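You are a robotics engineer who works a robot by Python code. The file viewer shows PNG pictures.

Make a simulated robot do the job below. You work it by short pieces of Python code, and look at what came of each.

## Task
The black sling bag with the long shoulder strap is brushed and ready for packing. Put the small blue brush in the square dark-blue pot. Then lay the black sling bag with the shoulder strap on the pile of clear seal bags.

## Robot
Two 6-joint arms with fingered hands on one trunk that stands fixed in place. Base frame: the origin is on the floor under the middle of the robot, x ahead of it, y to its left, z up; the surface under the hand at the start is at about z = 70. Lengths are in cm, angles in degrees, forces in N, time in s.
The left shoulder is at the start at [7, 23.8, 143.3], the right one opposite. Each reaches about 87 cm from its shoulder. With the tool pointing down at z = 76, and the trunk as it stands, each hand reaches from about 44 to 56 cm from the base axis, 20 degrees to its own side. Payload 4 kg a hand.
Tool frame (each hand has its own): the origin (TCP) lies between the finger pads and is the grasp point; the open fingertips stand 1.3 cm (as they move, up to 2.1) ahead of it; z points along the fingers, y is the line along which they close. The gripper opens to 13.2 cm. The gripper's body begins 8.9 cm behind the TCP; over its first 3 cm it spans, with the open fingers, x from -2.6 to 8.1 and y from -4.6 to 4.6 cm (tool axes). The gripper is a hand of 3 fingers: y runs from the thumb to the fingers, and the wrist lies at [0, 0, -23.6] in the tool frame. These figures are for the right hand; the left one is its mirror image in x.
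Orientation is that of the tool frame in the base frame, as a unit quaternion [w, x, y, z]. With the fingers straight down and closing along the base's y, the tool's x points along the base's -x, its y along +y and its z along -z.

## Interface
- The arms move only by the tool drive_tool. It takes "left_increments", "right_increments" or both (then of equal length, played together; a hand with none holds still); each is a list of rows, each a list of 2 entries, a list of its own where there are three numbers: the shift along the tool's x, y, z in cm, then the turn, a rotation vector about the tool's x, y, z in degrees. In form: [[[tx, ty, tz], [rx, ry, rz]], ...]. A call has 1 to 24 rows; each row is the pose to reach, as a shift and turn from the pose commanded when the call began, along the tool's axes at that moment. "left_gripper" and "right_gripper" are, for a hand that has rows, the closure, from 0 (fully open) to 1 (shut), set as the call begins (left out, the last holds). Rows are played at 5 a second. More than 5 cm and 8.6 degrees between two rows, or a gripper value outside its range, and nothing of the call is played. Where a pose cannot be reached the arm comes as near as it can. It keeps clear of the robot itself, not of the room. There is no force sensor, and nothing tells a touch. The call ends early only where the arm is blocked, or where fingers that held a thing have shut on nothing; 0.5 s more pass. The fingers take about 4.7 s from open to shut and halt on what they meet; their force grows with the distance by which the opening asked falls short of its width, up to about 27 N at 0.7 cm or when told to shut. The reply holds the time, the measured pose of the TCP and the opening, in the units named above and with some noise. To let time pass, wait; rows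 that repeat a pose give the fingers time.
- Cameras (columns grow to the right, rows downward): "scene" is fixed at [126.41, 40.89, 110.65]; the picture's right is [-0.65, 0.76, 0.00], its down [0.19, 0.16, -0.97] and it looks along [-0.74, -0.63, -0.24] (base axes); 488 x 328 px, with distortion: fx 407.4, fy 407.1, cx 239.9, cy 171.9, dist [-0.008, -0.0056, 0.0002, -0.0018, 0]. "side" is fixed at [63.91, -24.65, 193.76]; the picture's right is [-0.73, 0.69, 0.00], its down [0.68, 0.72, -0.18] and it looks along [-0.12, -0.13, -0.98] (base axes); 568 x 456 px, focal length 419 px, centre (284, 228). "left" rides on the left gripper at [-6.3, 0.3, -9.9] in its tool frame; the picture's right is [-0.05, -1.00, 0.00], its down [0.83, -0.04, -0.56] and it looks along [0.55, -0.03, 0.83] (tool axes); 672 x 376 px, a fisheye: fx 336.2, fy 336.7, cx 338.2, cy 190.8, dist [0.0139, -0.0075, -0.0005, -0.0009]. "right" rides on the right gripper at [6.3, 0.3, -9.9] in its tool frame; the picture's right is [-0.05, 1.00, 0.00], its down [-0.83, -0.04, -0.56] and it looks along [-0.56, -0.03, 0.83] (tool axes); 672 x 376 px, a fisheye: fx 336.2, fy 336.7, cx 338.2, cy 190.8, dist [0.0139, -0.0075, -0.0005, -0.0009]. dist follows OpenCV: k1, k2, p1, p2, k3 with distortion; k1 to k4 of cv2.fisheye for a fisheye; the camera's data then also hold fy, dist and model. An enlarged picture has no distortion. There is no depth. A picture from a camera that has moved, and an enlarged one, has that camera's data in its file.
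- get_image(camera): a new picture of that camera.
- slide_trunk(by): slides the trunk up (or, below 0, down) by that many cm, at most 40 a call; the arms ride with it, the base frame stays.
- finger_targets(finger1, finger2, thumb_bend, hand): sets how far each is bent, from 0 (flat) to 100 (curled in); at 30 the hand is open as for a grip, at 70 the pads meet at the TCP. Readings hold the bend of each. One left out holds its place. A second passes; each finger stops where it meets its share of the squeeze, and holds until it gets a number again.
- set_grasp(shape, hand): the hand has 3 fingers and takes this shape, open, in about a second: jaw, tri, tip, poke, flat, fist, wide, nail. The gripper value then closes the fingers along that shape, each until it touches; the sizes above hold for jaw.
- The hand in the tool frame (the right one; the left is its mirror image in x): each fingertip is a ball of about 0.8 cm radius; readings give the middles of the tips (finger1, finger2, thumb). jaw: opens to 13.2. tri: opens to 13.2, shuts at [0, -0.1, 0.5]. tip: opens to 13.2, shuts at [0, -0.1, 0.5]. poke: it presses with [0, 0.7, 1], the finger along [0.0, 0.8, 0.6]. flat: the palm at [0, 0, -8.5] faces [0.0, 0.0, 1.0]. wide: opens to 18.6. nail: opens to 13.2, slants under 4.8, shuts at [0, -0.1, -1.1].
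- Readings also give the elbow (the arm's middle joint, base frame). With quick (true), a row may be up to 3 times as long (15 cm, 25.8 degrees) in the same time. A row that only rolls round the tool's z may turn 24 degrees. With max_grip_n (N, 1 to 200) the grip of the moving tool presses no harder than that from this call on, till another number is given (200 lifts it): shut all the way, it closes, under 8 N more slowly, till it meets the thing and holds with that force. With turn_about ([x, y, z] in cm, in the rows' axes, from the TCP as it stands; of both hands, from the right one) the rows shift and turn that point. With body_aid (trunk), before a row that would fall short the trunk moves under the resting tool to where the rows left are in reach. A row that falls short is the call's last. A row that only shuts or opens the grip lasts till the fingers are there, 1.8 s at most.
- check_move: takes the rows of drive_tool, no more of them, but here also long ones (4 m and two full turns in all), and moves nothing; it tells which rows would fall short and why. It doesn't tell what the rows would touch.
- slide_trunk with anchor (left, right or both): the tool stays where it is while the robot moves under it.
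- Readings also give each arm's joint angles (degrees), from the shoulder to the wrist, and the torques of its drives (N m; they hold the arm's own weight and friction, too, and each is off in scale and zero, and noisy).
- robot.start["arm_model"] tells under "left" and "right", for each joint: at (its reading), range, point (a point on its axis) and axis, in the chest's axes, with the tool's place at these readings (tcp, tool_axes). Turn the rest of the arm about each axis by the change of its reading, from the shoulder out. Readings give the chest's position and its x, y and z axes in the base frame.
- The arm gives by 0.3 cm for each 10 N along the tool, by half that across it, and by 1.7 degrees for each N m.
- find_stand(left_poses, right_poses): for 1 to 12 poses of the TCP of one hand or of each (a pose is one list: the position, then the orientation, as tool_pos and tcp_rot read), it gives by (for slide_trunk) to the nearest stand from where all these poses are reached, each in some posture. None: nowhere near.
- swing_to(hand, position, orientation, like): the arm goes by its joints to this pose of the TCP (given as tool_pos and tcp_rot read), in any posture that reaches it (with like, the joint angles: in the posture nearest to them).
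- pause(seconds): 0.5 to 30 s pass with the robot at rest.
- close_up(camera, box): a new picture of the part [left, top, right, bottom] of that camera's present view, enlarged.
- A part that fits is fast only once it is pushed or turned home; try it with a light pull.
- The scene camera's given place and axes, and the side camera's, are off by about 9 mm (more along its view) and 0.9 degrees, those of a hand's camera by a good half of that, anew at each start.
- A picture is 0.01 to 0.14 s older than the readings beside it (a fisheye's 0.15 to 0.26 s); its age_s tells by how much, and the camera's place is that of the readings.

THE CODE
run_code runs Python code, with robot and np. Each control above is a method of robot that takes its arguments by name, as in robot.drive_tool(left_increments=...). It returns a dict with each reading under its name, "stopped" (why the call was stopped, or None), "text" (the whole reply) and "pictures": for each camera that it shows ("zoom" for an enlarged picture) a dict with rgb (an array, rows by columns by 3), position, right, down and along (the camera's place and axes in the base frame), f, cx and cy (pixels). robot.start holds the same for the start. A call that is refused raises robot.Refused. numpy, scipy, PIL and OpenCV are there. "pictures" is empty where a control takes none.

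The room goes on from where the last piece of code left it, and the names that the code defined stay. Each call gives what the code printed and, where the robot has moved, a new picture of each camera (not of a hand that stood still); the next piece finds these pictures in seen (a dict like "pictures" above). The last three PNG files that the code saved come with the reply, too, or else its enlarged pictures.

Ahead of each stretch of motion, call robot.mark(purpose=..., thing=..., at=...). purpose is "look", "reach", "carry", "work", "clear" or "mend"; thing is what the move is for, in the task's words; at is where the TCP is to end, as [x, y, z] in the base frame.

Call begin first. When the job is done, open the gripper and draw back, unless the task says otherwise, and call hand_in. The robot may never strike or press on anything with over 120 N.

Request:
begin()

```text
The code runs in /workdir/runs/start0.
t: 0.0
left_tool_pos: [54.48, 23.84, 94.6]
left_tcp_rot: [-0.001, 0.0, 1.0, 0.001]
left_gripper_width: 13.19
left_shape: jaw
left_bend: [30.0, 30.0, 30.0]
left_fingertips: [[-1.22, 7.44, 0.48], [1.16, 7.42, 0.53], [-0.03, -7.61, 0.38]]
left_joint angles: [23.8, 0.1, 0.0, 77.4, 0.0, -101.2, 90.0]
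left_joint torques: [12.82, 0.26, -0.17, 6.35, 0.21, 0.08, 0.04]
left_elbow: [22.46, 23.79, 115.09]
right_tool_pos: [39.21, -48.22, 108.63]
right_tcp_rot: [-0.001, 0.001, 1.0, 0.0]
right_gripper_width: 13.19
right_shape: jaw
right_bend: [30.0, 30.0, 30.0]
right_fingertips: [[1.14, 7.42, 0.5], [-1.12, 7.42, 0.52], [0.0, -7.47, 0.43]]
right_joint angles: [-16.2, 86.0, 0.0, 109.6, 80.6, -76.1, -69.8]
right_joint torques: [6.8, 12.68, -0.35, 0.44, -0.01, 0.01, 0.07]
right_elbow: [9.17, -55.69, 140.39]
trunk travel left (down, up): [-87.9, 6.1]
chest position: [0.32, -0.16, 143.28]
chest axes: [[1.0, 0.0002, -0.0022], [-0.0002, 1.0, 0.0011], [0.0022, -0.0011, 1.0]]
at 0 s; pictures: scene, right, left, side
```

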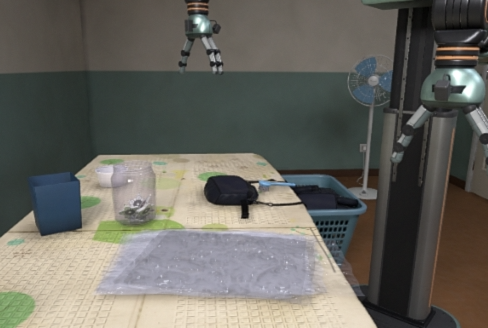

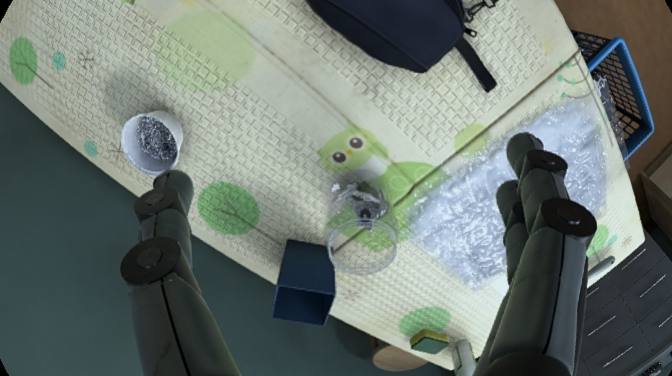

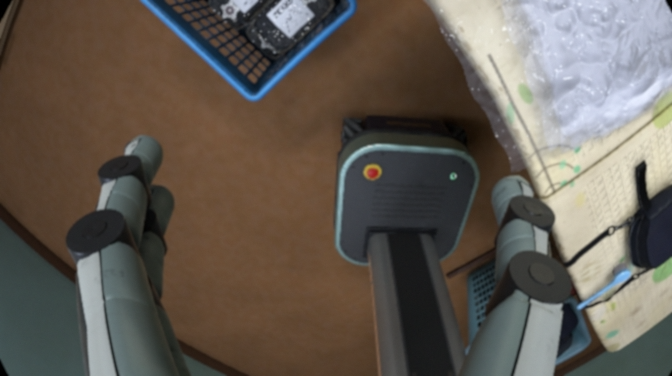

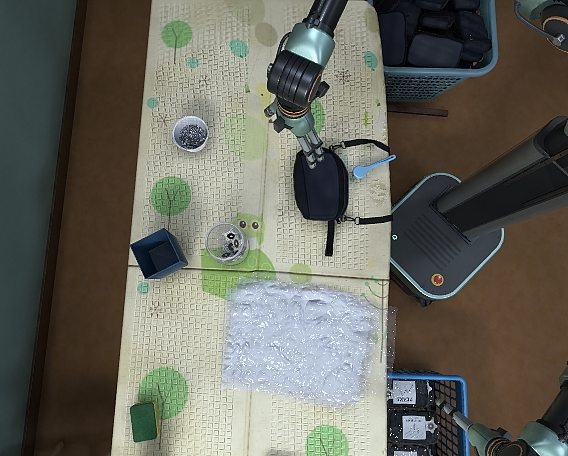

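```python
from PIL import Image
import json
print(robot.start.keys())
for k,p in robot.start['pictures'].items():
    print(k,{a:(b if a!='rgb' else b.shape) for a,b in p.items()})
print(robot.start['arm_model'])
z1=robot.close_up(camera='side',box=[280,120,420,270])
z2=robot.close_up(camera='scene',box=[190,150,330,240])
z3=robot.close_up(camera='left',box=[520,150,672,376])
for n,z in (('a',z1),('b',z2),('c',z3)):
    p=z['pictures']['zoom'];print({a:(b if a!='rgb' else b.shape) for a,b in p.items()})
    Image.fromarray(p['rgb']).save(n+'.png')
```

```text
dict_keys(['stopped', 'text', 't', 'left_tool_pos', 'left_tcp_rot', 'left_gripper_width', 'left_shape', 'left_bend', 'left_fingertips', 'left_joint angles', 'left_joint torques', 'left_elbow', 'right_tool_pos', 'right_tcp_rot', 'right_gripper_width', 'right_shape', 'right_bend', 'right_fingertips', 'right_joint angles', 'right_joint torques', 'right_elbow', 'trunk travel left (down, up)', 'chest position', 'chest axes', 'pictures', 'arm_model'])
scene {'position': array([126.41,  40.89, 110.65]), 'right': array([-0.6451,  0.7641,  0.    ]), 'down': array([ 0.1868,  0.1577, -0.9697]), 'along': array([-0.7409, -0.6256, -0.2445]), 'f': 407.4, 'cx': 239.9, 'cy': 171.9, 'fy': 407.1, 'dist': array([-0.008 , -0.0056,  0.0002, -0.0018,  0.    ]), 'model': 'radial', 'age_s': 0.097, 'rgb': (328, 488, 3)}
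right {'position': array([ 32.78, -47.73, 118.46]), 'right': array([ 5.390e-02,  9.986e-01, -2.000e-04]), 'down': array([ 0.8309, -0.0448,  0.5545]), 'along': array([ 0.5536, -0.03  , -0.8321]), 'f': 336.2, 'cx': 338.2, 'cy': 190.8, 'fy': 336.7, 'dist': array([ 0.0139, -0.0075, -0.0005, -0.0009]), 'model': 'fisheye', 'age_s': 0.228, 'rgb': (376, 672, 3)}
left {'position': array([ 60.62,  24.08, 104.59]), 'right': array([ 0.054 , -0.9985, -0.0028]), 'down': array([-0.8299, -0.0464,  0.5559]), 'along': array([-0.5552, -0.0277, -0.8312]), 'f': 336.2, 'cx': 338.2, 'cy': 190.8, 'fy': 336.7, 'dist': array([ 0.0139, -0.0075, -0.0005, -0.0009]), 'model': 'fisheye', 'age_s': 0.179, 'rgb': (376, 672, 3)}
side {'position': array([ 63.91, -24.65, 193.76]), 'right': array([-0.7265,  0.6871,  0.    ]), 'down': array([ 0.6764,  0.7152, -0.1759]), 'along': array([-0.1209, -0.1278, -0.9844]), 'f': 419.1, 'cx': 284.0, 'cy': 228.0, 'age_s': 0.049, 'rgb': (456, 568, 3)}
{'left': {'at': [23.81, 0.06, 0.0, 77.39, 0.05, -101.17, 89.99], 'range': [[-66.0, 170.0], [-23.0, 147.0], [0.0, 0.0], [2.0, 144.0], [-164.0, 164.0], [-115.0, 115.0], [-172.0, 172.0]], 'point': [[6.68, 16.95, 0.04], [6.68, 23.93, 0.03], [10.58, 23.93, -8.76], [22.42, 23.93, -28.05], [32.91, 23.93, -29.0], [53.94, 23.94, -24.79], [53.96, 23.93, -30.29]], 'axis': [[0.0, -1.0, 0.0011], [0.914, 0.0004, 0.4058], [0.0, 0.0, 0.0], [0.0004, -1.0, 0.0002], [-0.9805, -0.0004, -0.1965], [0.0002, -1.0, 0.001], [-0.0029, 0.001, 1.0]], 'slides': [False, False, False, False, False, False, False], 'tcp': [54.01, 23.91, -48.42], 'tool_axes': [[-1.0, 0.0, -0.0029], [0.0, 1.0, -0.001], [0.0029, -0.001, -1.0]]}, 'right': {'at': [-16.17, 85.96, 0.0, 109.56, 80.64, -76.07, -69.76], 'range': [[-66.0, 170.0], [-23.0, 147.0], [0.0, 0.0], [2.0, 144.0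], [-164.0, 164.0], [-115.0, 115.0], [-172.0, 172.0]], 'point': [[6.68, -16.63, 0.08], [6.68, -23.61, 0.08], [6.49, -33.2, -0.55], [8.93, -55.59, -2.87], [19.05, -55.03, -5.74], [38.61, -47.87, -10.85], [38.63, -47.88, -16.35]], 'axis': [[0.0, -1.0, 0.0011], [-0.9611, 0.0003, 0.2764], [0.0, 0.0, 0.0], [0.2757, -0.0693, 0.9587], [0.9121, 0.3337, -0.2381], [0.3442, -0.9389, 0.0028], [0.0035, -0.0017, -1.0]], 'slides': [False, False, False, False, False, False, False], 'tcp': [38.7, -47.91, -34.49], 'tool_axes': [[-1.0, 0.0018, -0.0035], [0.0018, 1.0, -0.0017], [0.0035, -0.0017, -1.0]]}}
{'position': array([ 63.91, -24.65, 193.76]), 'right': array([-0.7265,  0.6871,  0.    ]), 'down': array([ 0.6764,  0.7152, -0.1759]), 'along': array([-0.1209, -0.1278, -0.9844]), 'f': 1274.0, 'cx': 83.4, 'cy': 328.3, 'age_s': 0.049, 'rgb': (456, 568, 3)}
{'position': array([126.41,  40.89, 110.65]), 'right': array([-0.6451,  0.7641,  0.    ]), 'down': array([ 0.1868,  0.1577, -0.9697]), 'along': array([-0.7409, -0.6256, -0.2445]), 'f': 1418.8, 'cx': 173.4, 'cy': 83.0, 'age_s': 0.097, 'rgb': (327, 488, 3)}
{'position': array([ 60.62,  24.08, 104.59]), 'right': array([ 0.054 , -0.9985, -0.0028]), 'down': array([-0.8299, -0.0464,  0.5559]), 'along': array([-0.5552, -0.0277, -0.8312]), 'f': 288.3, 'cx': 53.7, 'cy': 53.7, 'age_s': 0.179, 'rgb': (672, 672, 3)}
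at 0 s; pictures: a.png, b.png, c.png
```

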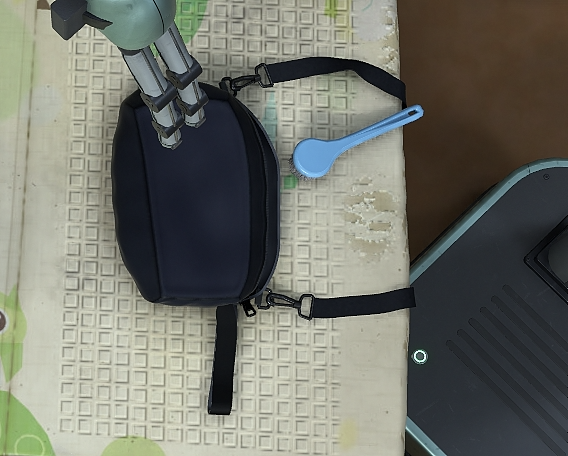

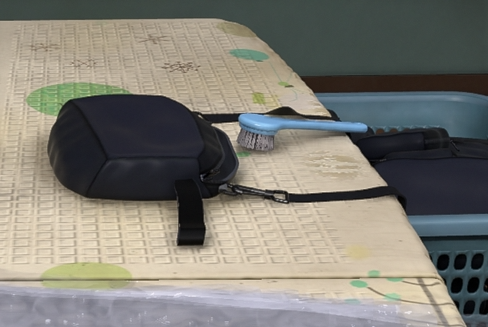

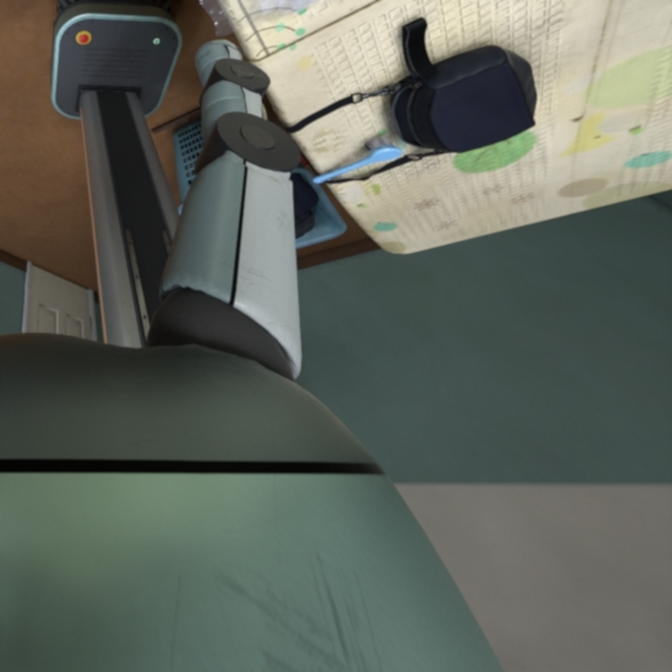

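```python
import cv2
from scipy.spatial.transform import Rotation as Ro
def ray(p,u,v):
    fx=p['f'];fy=p.get('fy',fx)
    K=np.array([[fx,0,p['cx']],[0,fy,p['cy']],[0,0,1.]])
    pt=np.array([[[u,v]]],float)
    m=p.get('model')
    if m=='fisheye': x,y=cv2.fisheye.undistortPoints(pt,K,np.array(p['dist'],float))[0,0]
    elif m=='radial': x,y=cv2.undistortPoints(pt,K,np.array(p['dist'],float))[0,0]
    else: x,y=(u-p['cx'])/fx,(v-p['cy'])/fy
    d=x*np.array(p['right'])+y*np.array(p['down'])+np.array(p['along'])
    return np.array(p['position'],float),d/np.linalg.norm(d)
def onz(p,u,v,z):
    o,d=ray(p,u,v);return o+d*(z-o[2])/d[2]
def proj(p,P):
    P=np.atleast_2d(np.array(P,float))-np.array(p['position'])
    C=np.stack([P@np.array(p['right']),P@np.array(p['down']),P@np.array(p['along'])],1)
    fx=p['f'];fy=p.get('fy',fx)
    K=np.array([[fx,0,p['cx']],[0,fy,p['cy']],[0,0,1.]])
    m=p.get('model')
    if m=='fisheye': return cv2.fisheye.projectPoints(C[None],np.zeros(3),np.zeros(3),K,np.array(p['dist'],float))[0].reshape(-1,2)
    if m=='radial': return cv2.projectPoints(C,np.zeros(3),np.zeros(3),K,np.array(p['dist'],float))[0].reshape(-1,2)
    return np.stack([fx*C[:,0]/C[:,2]+p['cx'],fy*C[:,1]/C[:,2]+p['cy']],1)
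def tri(*obs):
    A=np.zeros((3,3));b=np.zeros(3);rs=[]
    for p,u,v in obs:
        o,d=ray(p,u,v);M=np.eye(3)-np.outer(d,d);A+=M;b+=M@o;rs.append((o,M))
    X=np.linalg.solve(A,b)
    return X,[round(float(np.linalg.norm(M@(X-o))),2) for o,M in rs]
def zoom(cam,box,name=None,scale=1):
    p=robot.close_up(camera=cam,box=box)['pictures']['zoom']
    if name:
        im=Image.fromarray(p['rgb'])
        if scale!=1: im=im.resize((int(im.width*scale),int(im.height*scale)),Image.LANCZOS)
        im.save(name+'.png')
    return p
np.set_printoptions(precision=2,suppress=True)
S0=robot.start['pictures']
za=zoom('side',[335,135,415,199],'a',2)
zb=zoom('scene',[240,164,310,211],'b',2)
zc=zoom('scene',[270,170,420,328],'c',2)
```

```text
at 0 s; pictures: a.png, b.png, c.png
```

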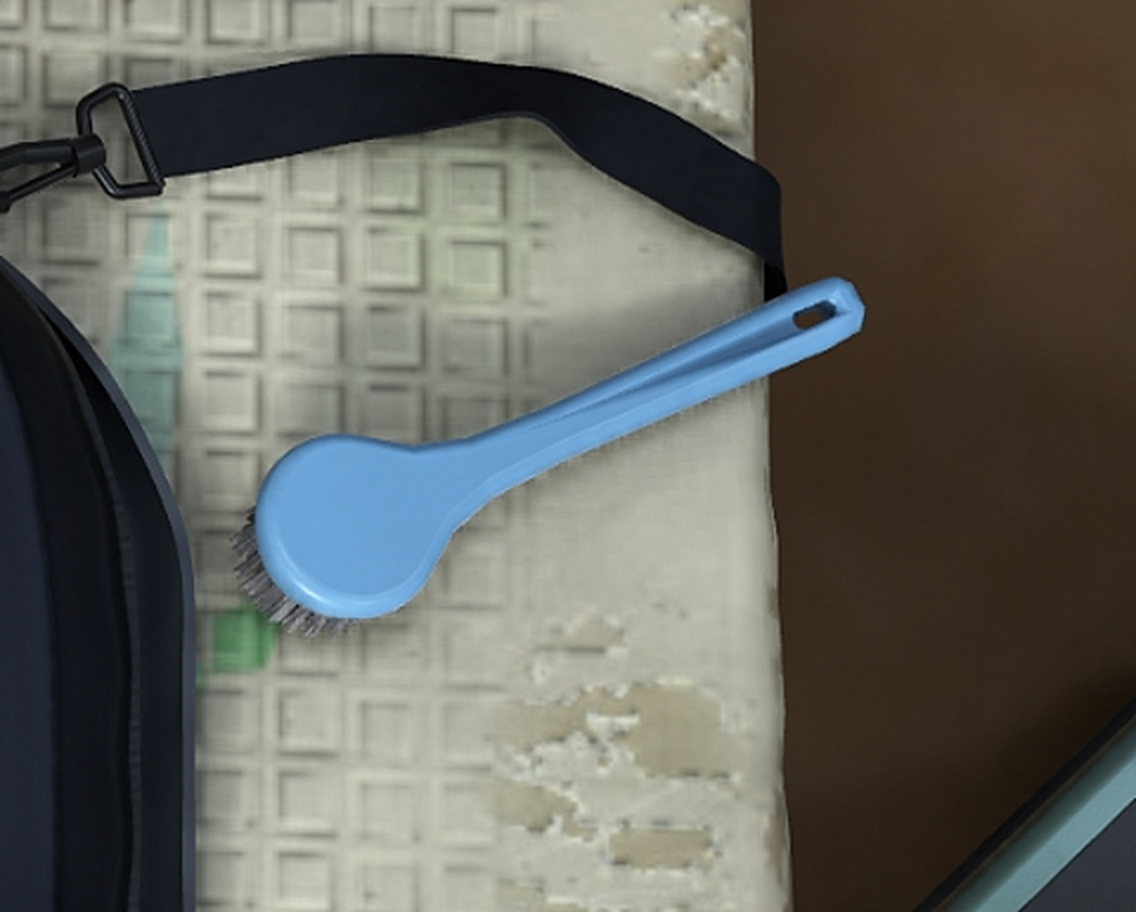

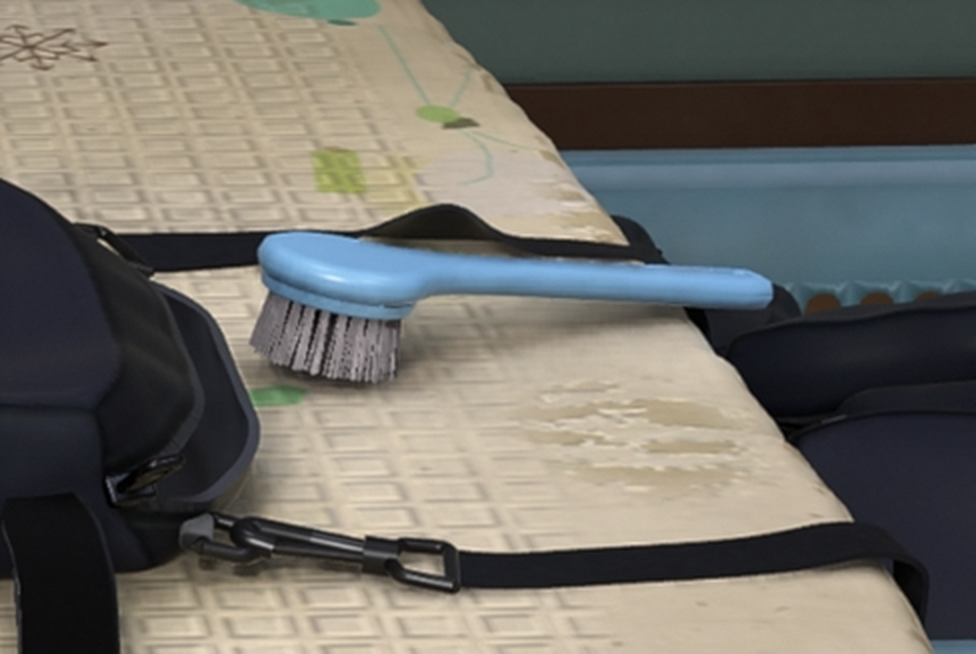

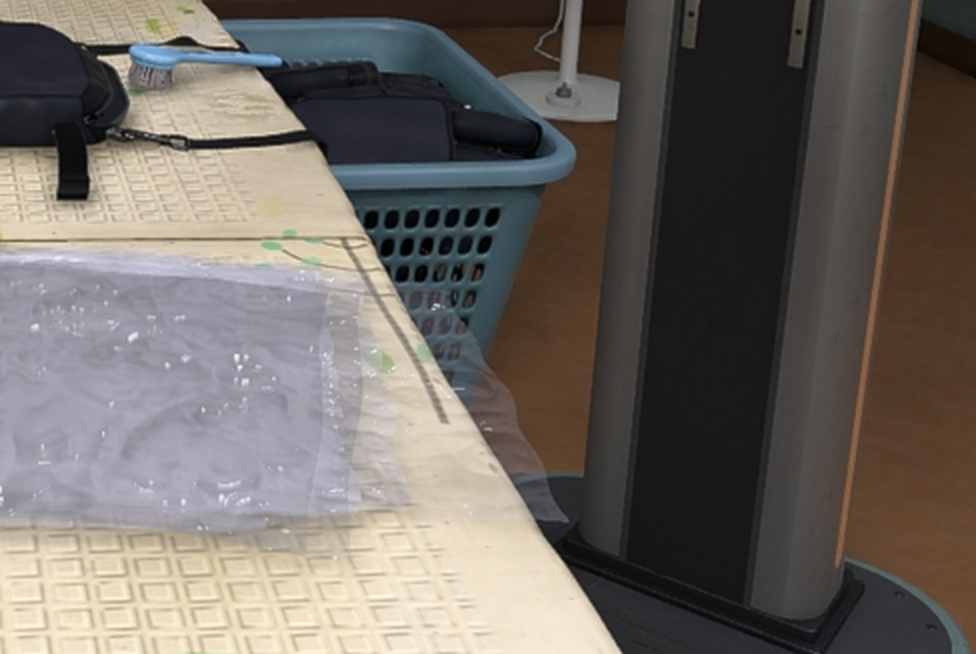

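```python
print('brush tip',tri((za,858/2,302/2),(zb,768/2,285/2)))
print('head top',tri((za,350/2,522/2),(zb,340/2,255/2)))
print('green spot',tri((za,243/2,638/2),(zb,275/2,397/2)))
zd=zoom('side',[115,205,265,305],'a',2)
ze=zoom('scene',[15,150,170,250],'b',2)
zf=zoom('right',[250,200,420,340],'c',1.5)
```

```text
brush tip (array([  8.66, -33.25,  71.32]), [0.12, 0.12])
head top (array([ 21.24, -37.14,  74.12]), [0.06, 0.06])
green spot (array([ 23.66, -37.2 ,  71.12]), [0.06, 0.06])
at 0 s; pictures: a.png, b.png, c.png
```

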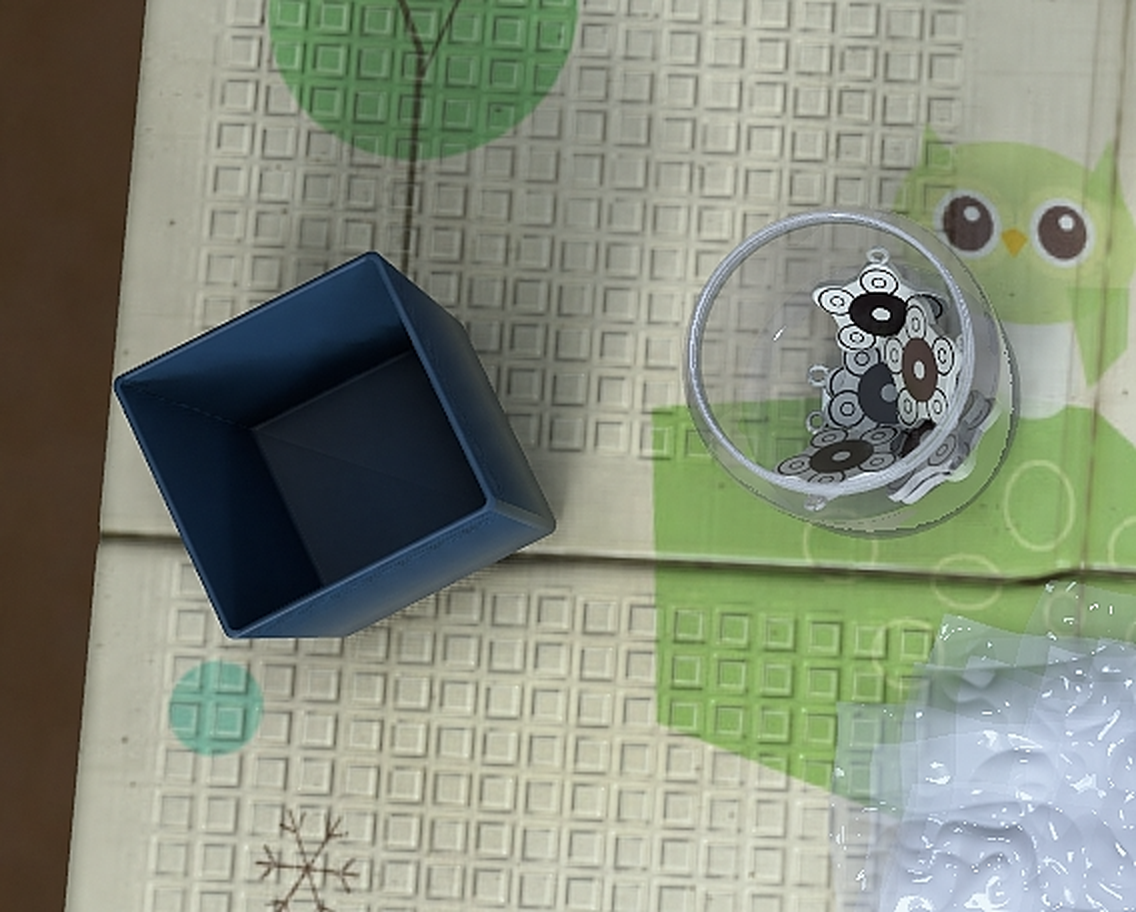

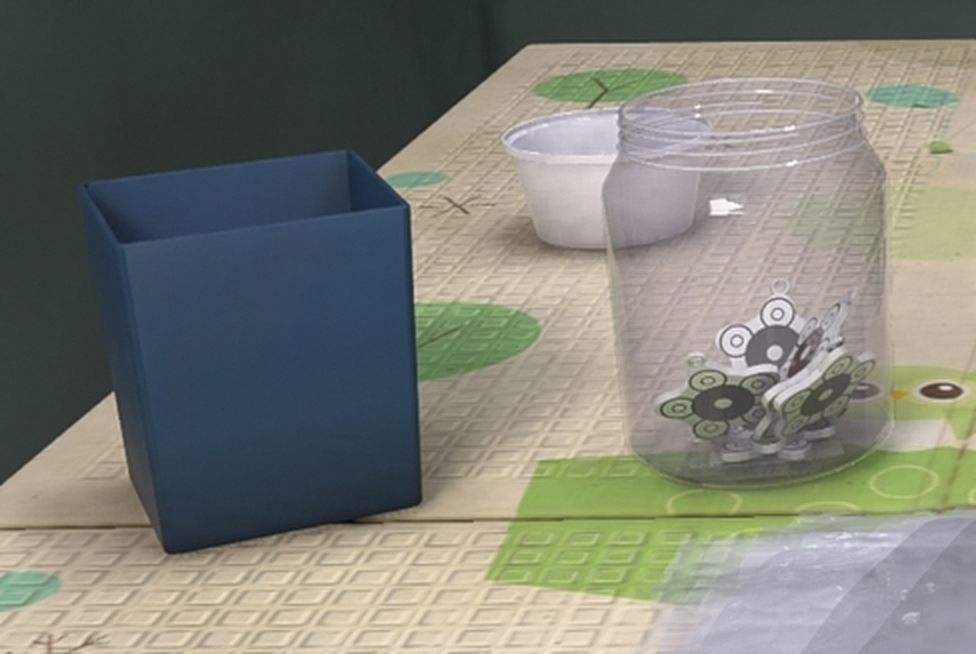

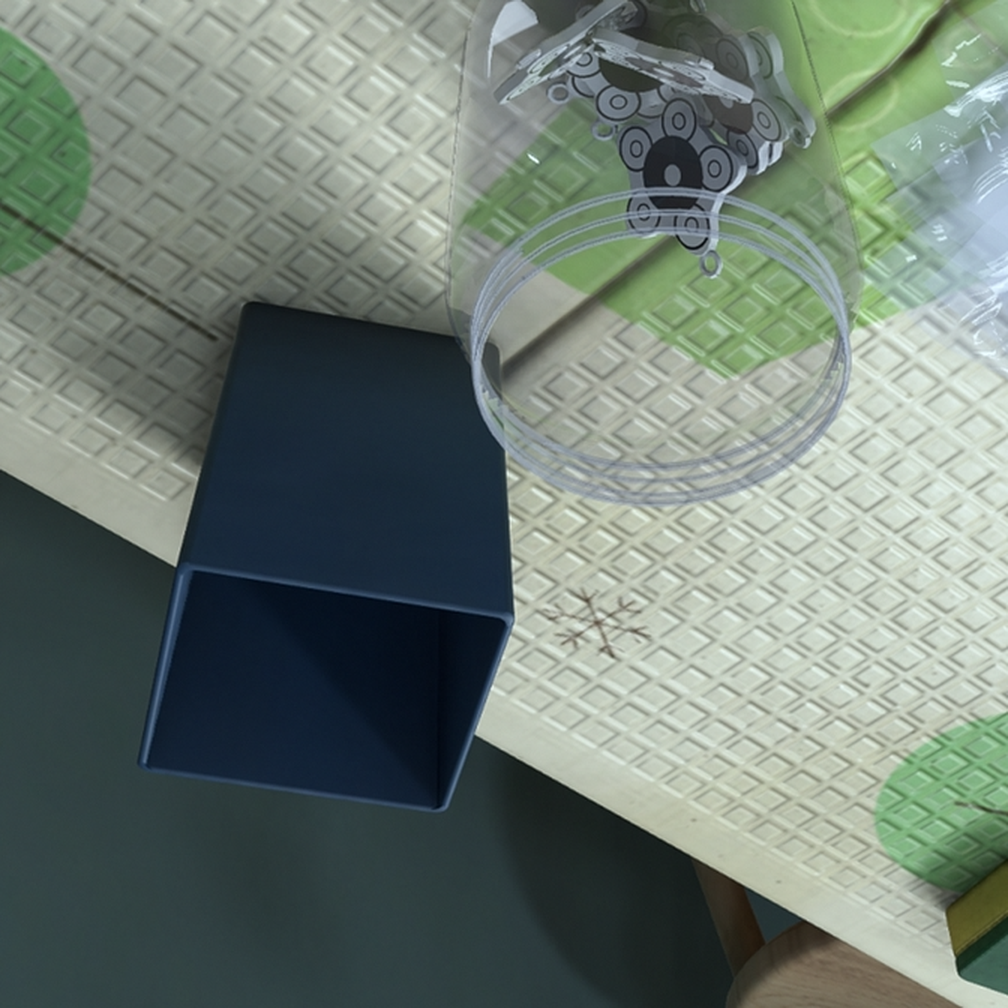

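```python
cor={'A(top in side)':((373,254),(346,151),(183,567)),
'B(right)':((492,502),(407,206),(511,614)),
'C(bottom)':((230,636),(124,246),(445,808)),
'D(left)':((115,383),(81,185),(141,768)),
'Bbottom':((555,528),(421,502),(497,346)),
}
for k,(a,b,c) in cor.items():
    A=(zd,a[0]/2,a[1]/2);B=(ze,b[0]/2,b[1]/2);C=(zf,c[0]/1.5,c[1]/1.5)
    print(k,tri(A,B,C),tri(A,B),tri(B,C),tri(A,C))
print('snow',tri((zd,308/2,866/2),(zf,600/1.5,621/1.5)))
print('green corner',tri((zd,659/2,722/2),(ze,486/2,578/2),(zf,728/1.5,378/1.5)),tri((zd,659/2,722/2),(ze,486/2,578/2)))
print('jar top',tri((zd,829/2,351/2),(ze,740/2,108/2),(zf,663/1.5,366/1.5)))
print('eye',tri((zd,1061/2,232/2),(ze,943/2,391/2),(S0['right'],355.5,142.5)))
zg=zoom('side',[200,250,420,426],'a',2)
zh=zoom('scene',[195,165,290,229],'b',2)
zi=zoom('right',[290,0,540,120],'c',1.5)
```

```text
A(top in side) (array([ 74.41, -60.65,  83.62]), [0.77, 1.26, 1.0]) (array([ 74.41, -61.27,  83.84]), [0.88, 0.88]) (array([ 75.07, -60.39,  83.52]), [1.01, 1.01]) (array([ 73.65, -60.22,  83.72]), [0.57, 0.57])
B(right) (array([ 76.98, -51.22,  83.53]), [0.63, 1.15, 0.88]) (array([ 77.03, -51.76,  83.69]), [0.79, 0.79]) (array([ 77.61, -50.95,  83.44]), [0.92, 0.92]) (array([ 76.28, -50.88,  83.64]), [0.45, 0.45])
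C(bottom) (array([ 86.68, -53.93,  83.43]), [0.7, 1.2, 0.91]) (array([ 86.72, -54.47,  83.65]), [0.84, 0.84]) (array([ 87.33, -53.63,  83.38]), [0.94, 0.94]) (array([ 85.93, -53.6 ,  83.44]), [0.48, 0.48])
D(left) (array([ 84.04, -63.47,  83.49]), [0.82, 1.33, 0.96]) (array([ 84.06, -64.01,  83.78]), [0.97, 0.97]) (array([ 84.73, -63.26,  83.43]), [1.03, 1.03]) (array([ 83.23, -63.06,  83.48]), [0.52, 0.52])
Bbottom (array([ 77.39, -51.76,  71.33]), [0.76, 1.06, 0.72]) (array([ 77.34, -52.37,  71.19]), [0.81, 0.81]) (array([ 78.02, -51.52,  71.26]), [0.76, 0.76]) (array([ 76.48, -51.35,  72.12]), [0.36, 0.36])
snow (array([ 91.7 , -48.24,  71.69]), [0.35, 0.35])
green corner (array([ 79.41, -43.54,  71.12]), [0.76, 1.01, 0.61]) (array([ 79.36, -44.09,  70.89]), [0.8, 0.8])
jar top (array([ 64.69, -46.66,  86.09]), [0.4, 0.97, 0.77])
eye (array([ 55.15, -46.78,  71.47]), [0.59, 0.59, 0.52])
at 0 s; pictures: a.png, b.png, c.png
```

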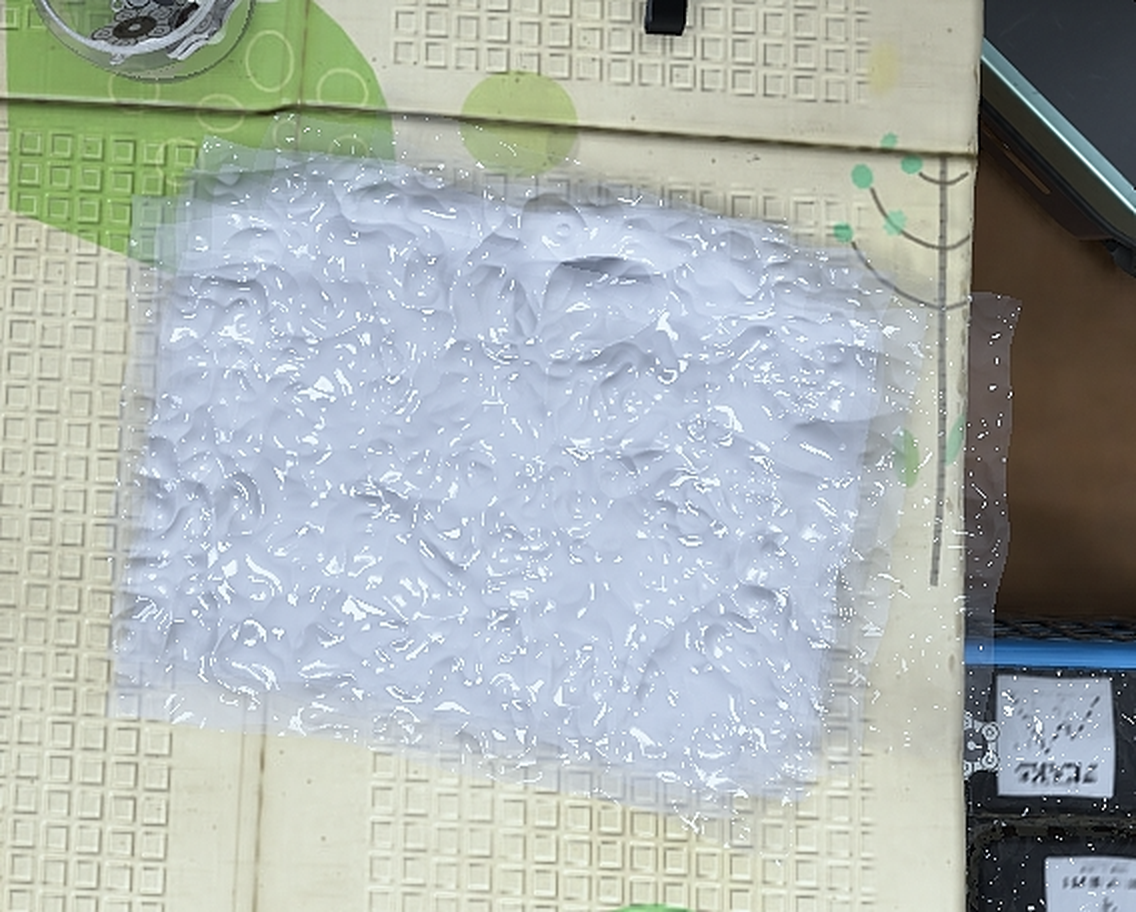

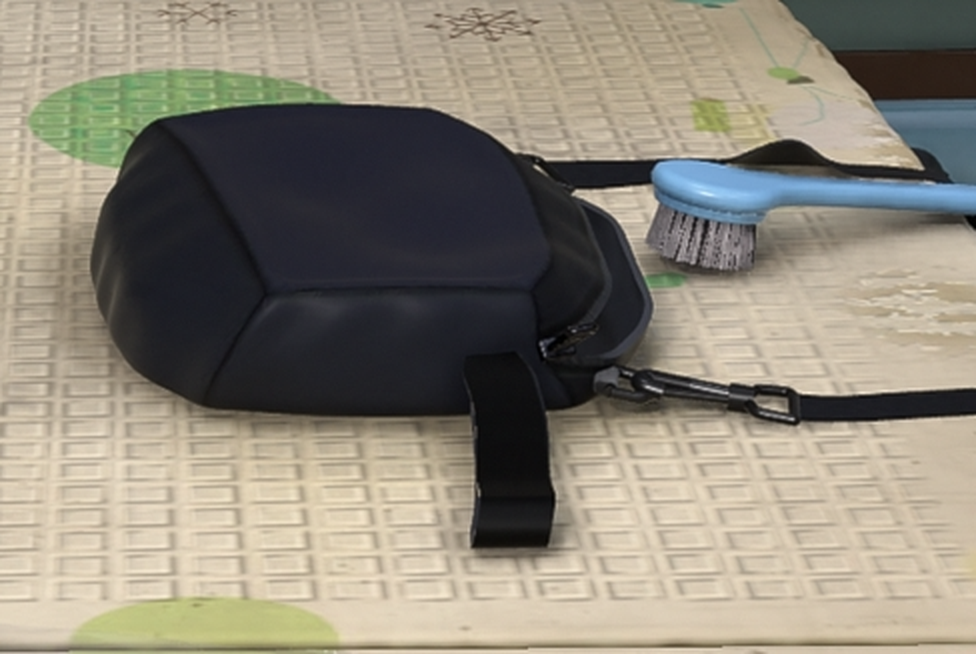

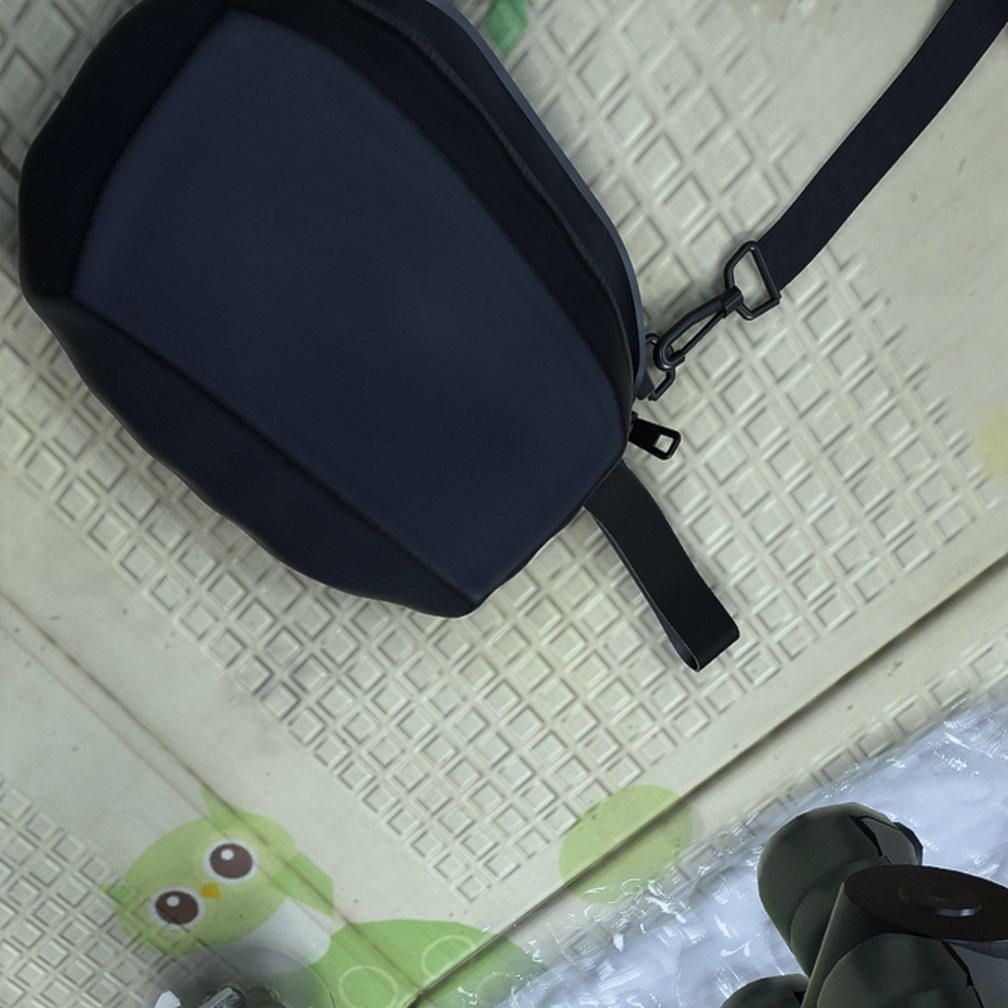

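```python
def Rq(q): return Ro.from_quat([q[1],q[2],q[3],q[0]])
def qR(R): 
    q=R.as_quat();return [float(q[3]),float(q[0]),float(q[1]),float(q[2])]
def tips(r,h): return np.array(r[h+'_tool_pos'])+Rq(r[h+'_tcp_rot']).apply(np.array(r[h+'_fingertips']))
from PIL import ImageDraw
def show(p,name,pts=(),scale=2,rad=None,col='red'):
    im=Image.fromarray(p['rgb']);im=im.resize((int(im.width*scale),int(im.height*scale)),Image.LANCZOS)
    d=ImageDraw.Draw(im)
    for i,P in enumerate(pts):
        u,v=proj(p,P)[0]*scale
        r=3 if rad is None else rad*p['f']*scale/((np.array(P)-p['position'])@p['along'])
        d.ellipse([u-r,v-r,u+r,v+r],outline=col)
    im.save(name+'.png')
st=robot.start
tR,tL=tips(st,'right'),tips(st,'left')
print(tR,tL)
y1=zoom('scene',[165,35,245,89]);show(y1,'a',tR,rad=0.8);print(proj(y1,tR)*2)
y2=zoom('scene',[380,110,488,182]);show(y2,'b',tL,rad=0.8);print(proj(y2,tL)*2)
y3=zoom('side',[250,95,350,175]);show(y3,'c',tR,rad=0.8);print(proj(y3,tR)*2)
```

```text
[[ 38.08 -40.8  108.13]
 [ 40.34 -40.8  108.11]
 [ 39.19 -55.69 108.2 ]] [[55.7  31.28 94.13]
 [53.32 31.26 94.09]
 [54.51 16.23 94.2 ]]
[[680.04 524.97]
 [614.44 527.62]
 [221.41 514.88]]
[[973.77 635.2 ]
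 [997.79 610.28]
 [123.08 491.44]]
[[794.16 769.87]
 [707.53 849.41]
 [210.16 266.2 ]]
at 0 s; pictures: a.png, b.png, c.png
```

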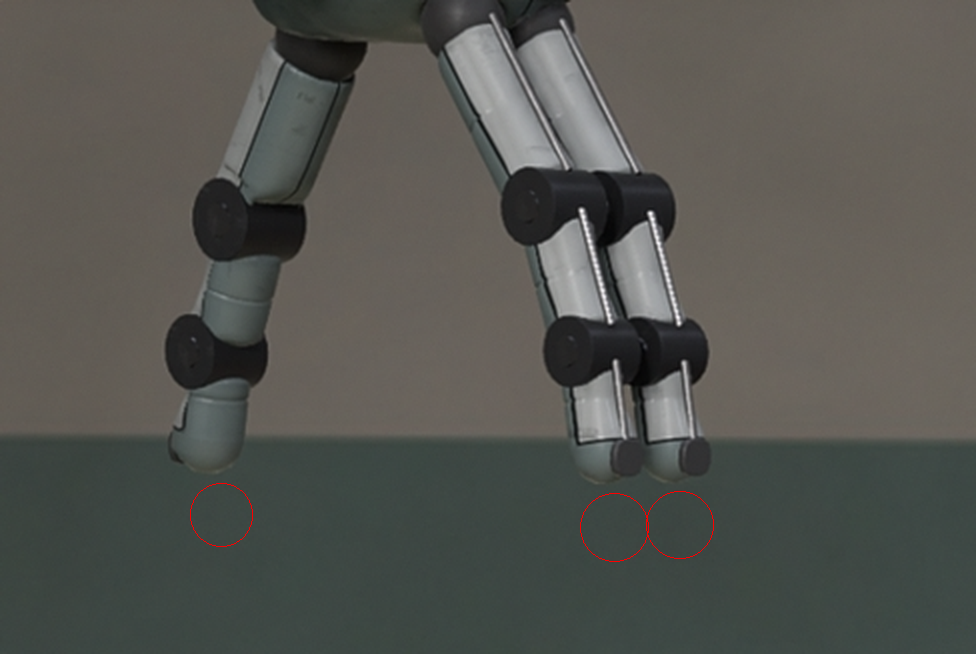

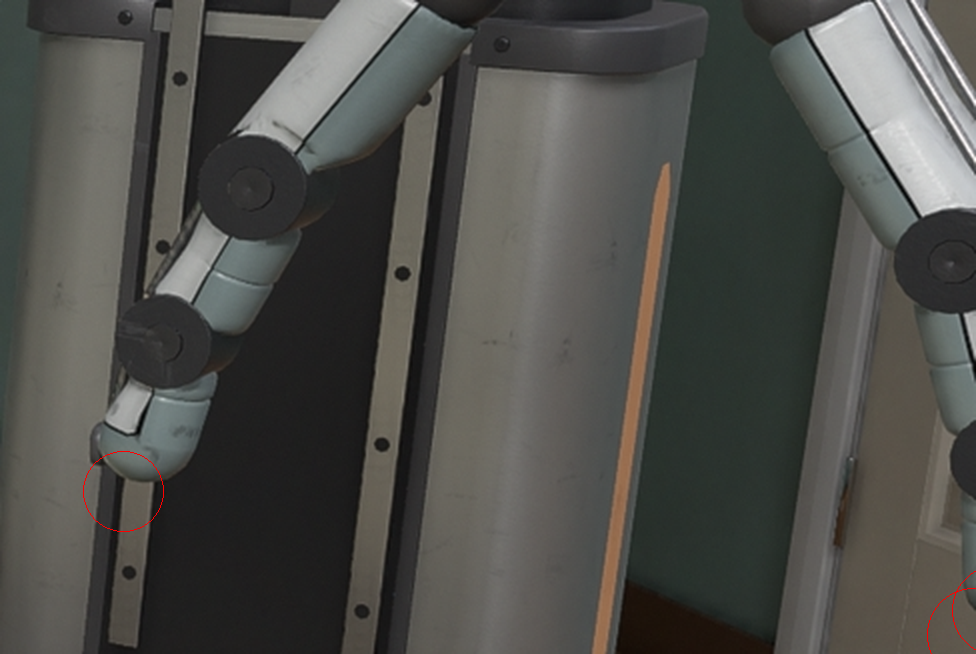

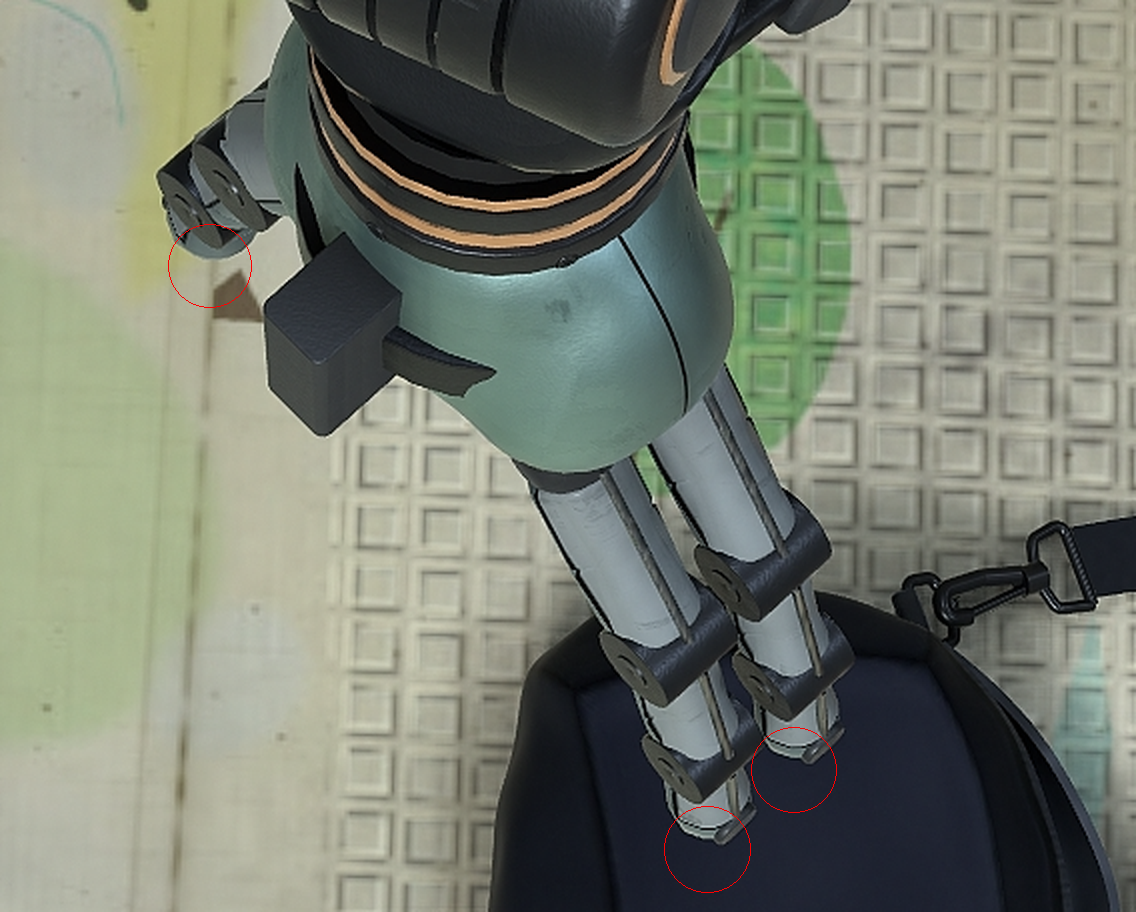

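```python
y4=zoom('side',[420,380,515,456]);show(y4,'a',tL,rad=0.8);print(proj(y4,tL)*2)
show(S0['right'],'b',tR,rad=0.8,scale=2);print(proj(S0['right'],tR)*2)
show(S0['left'],'c',tL,rad=0.8,scale=2);print(proj(S0['left'],tL)*2)
```

```text
[[ 794.25 1019.15]
 [ 878.65  921.07]
 [ 237.12  340.92]]
[[1057.2   295.37]
 [1031.87  392.97]
 [ 303.56  381.45]]
[[ 285.    272.68]
 [ 312.41  376.15]
 [1048.68  364.9 ]]
at 0 s; pictures: a.png, b.png, c.png
```

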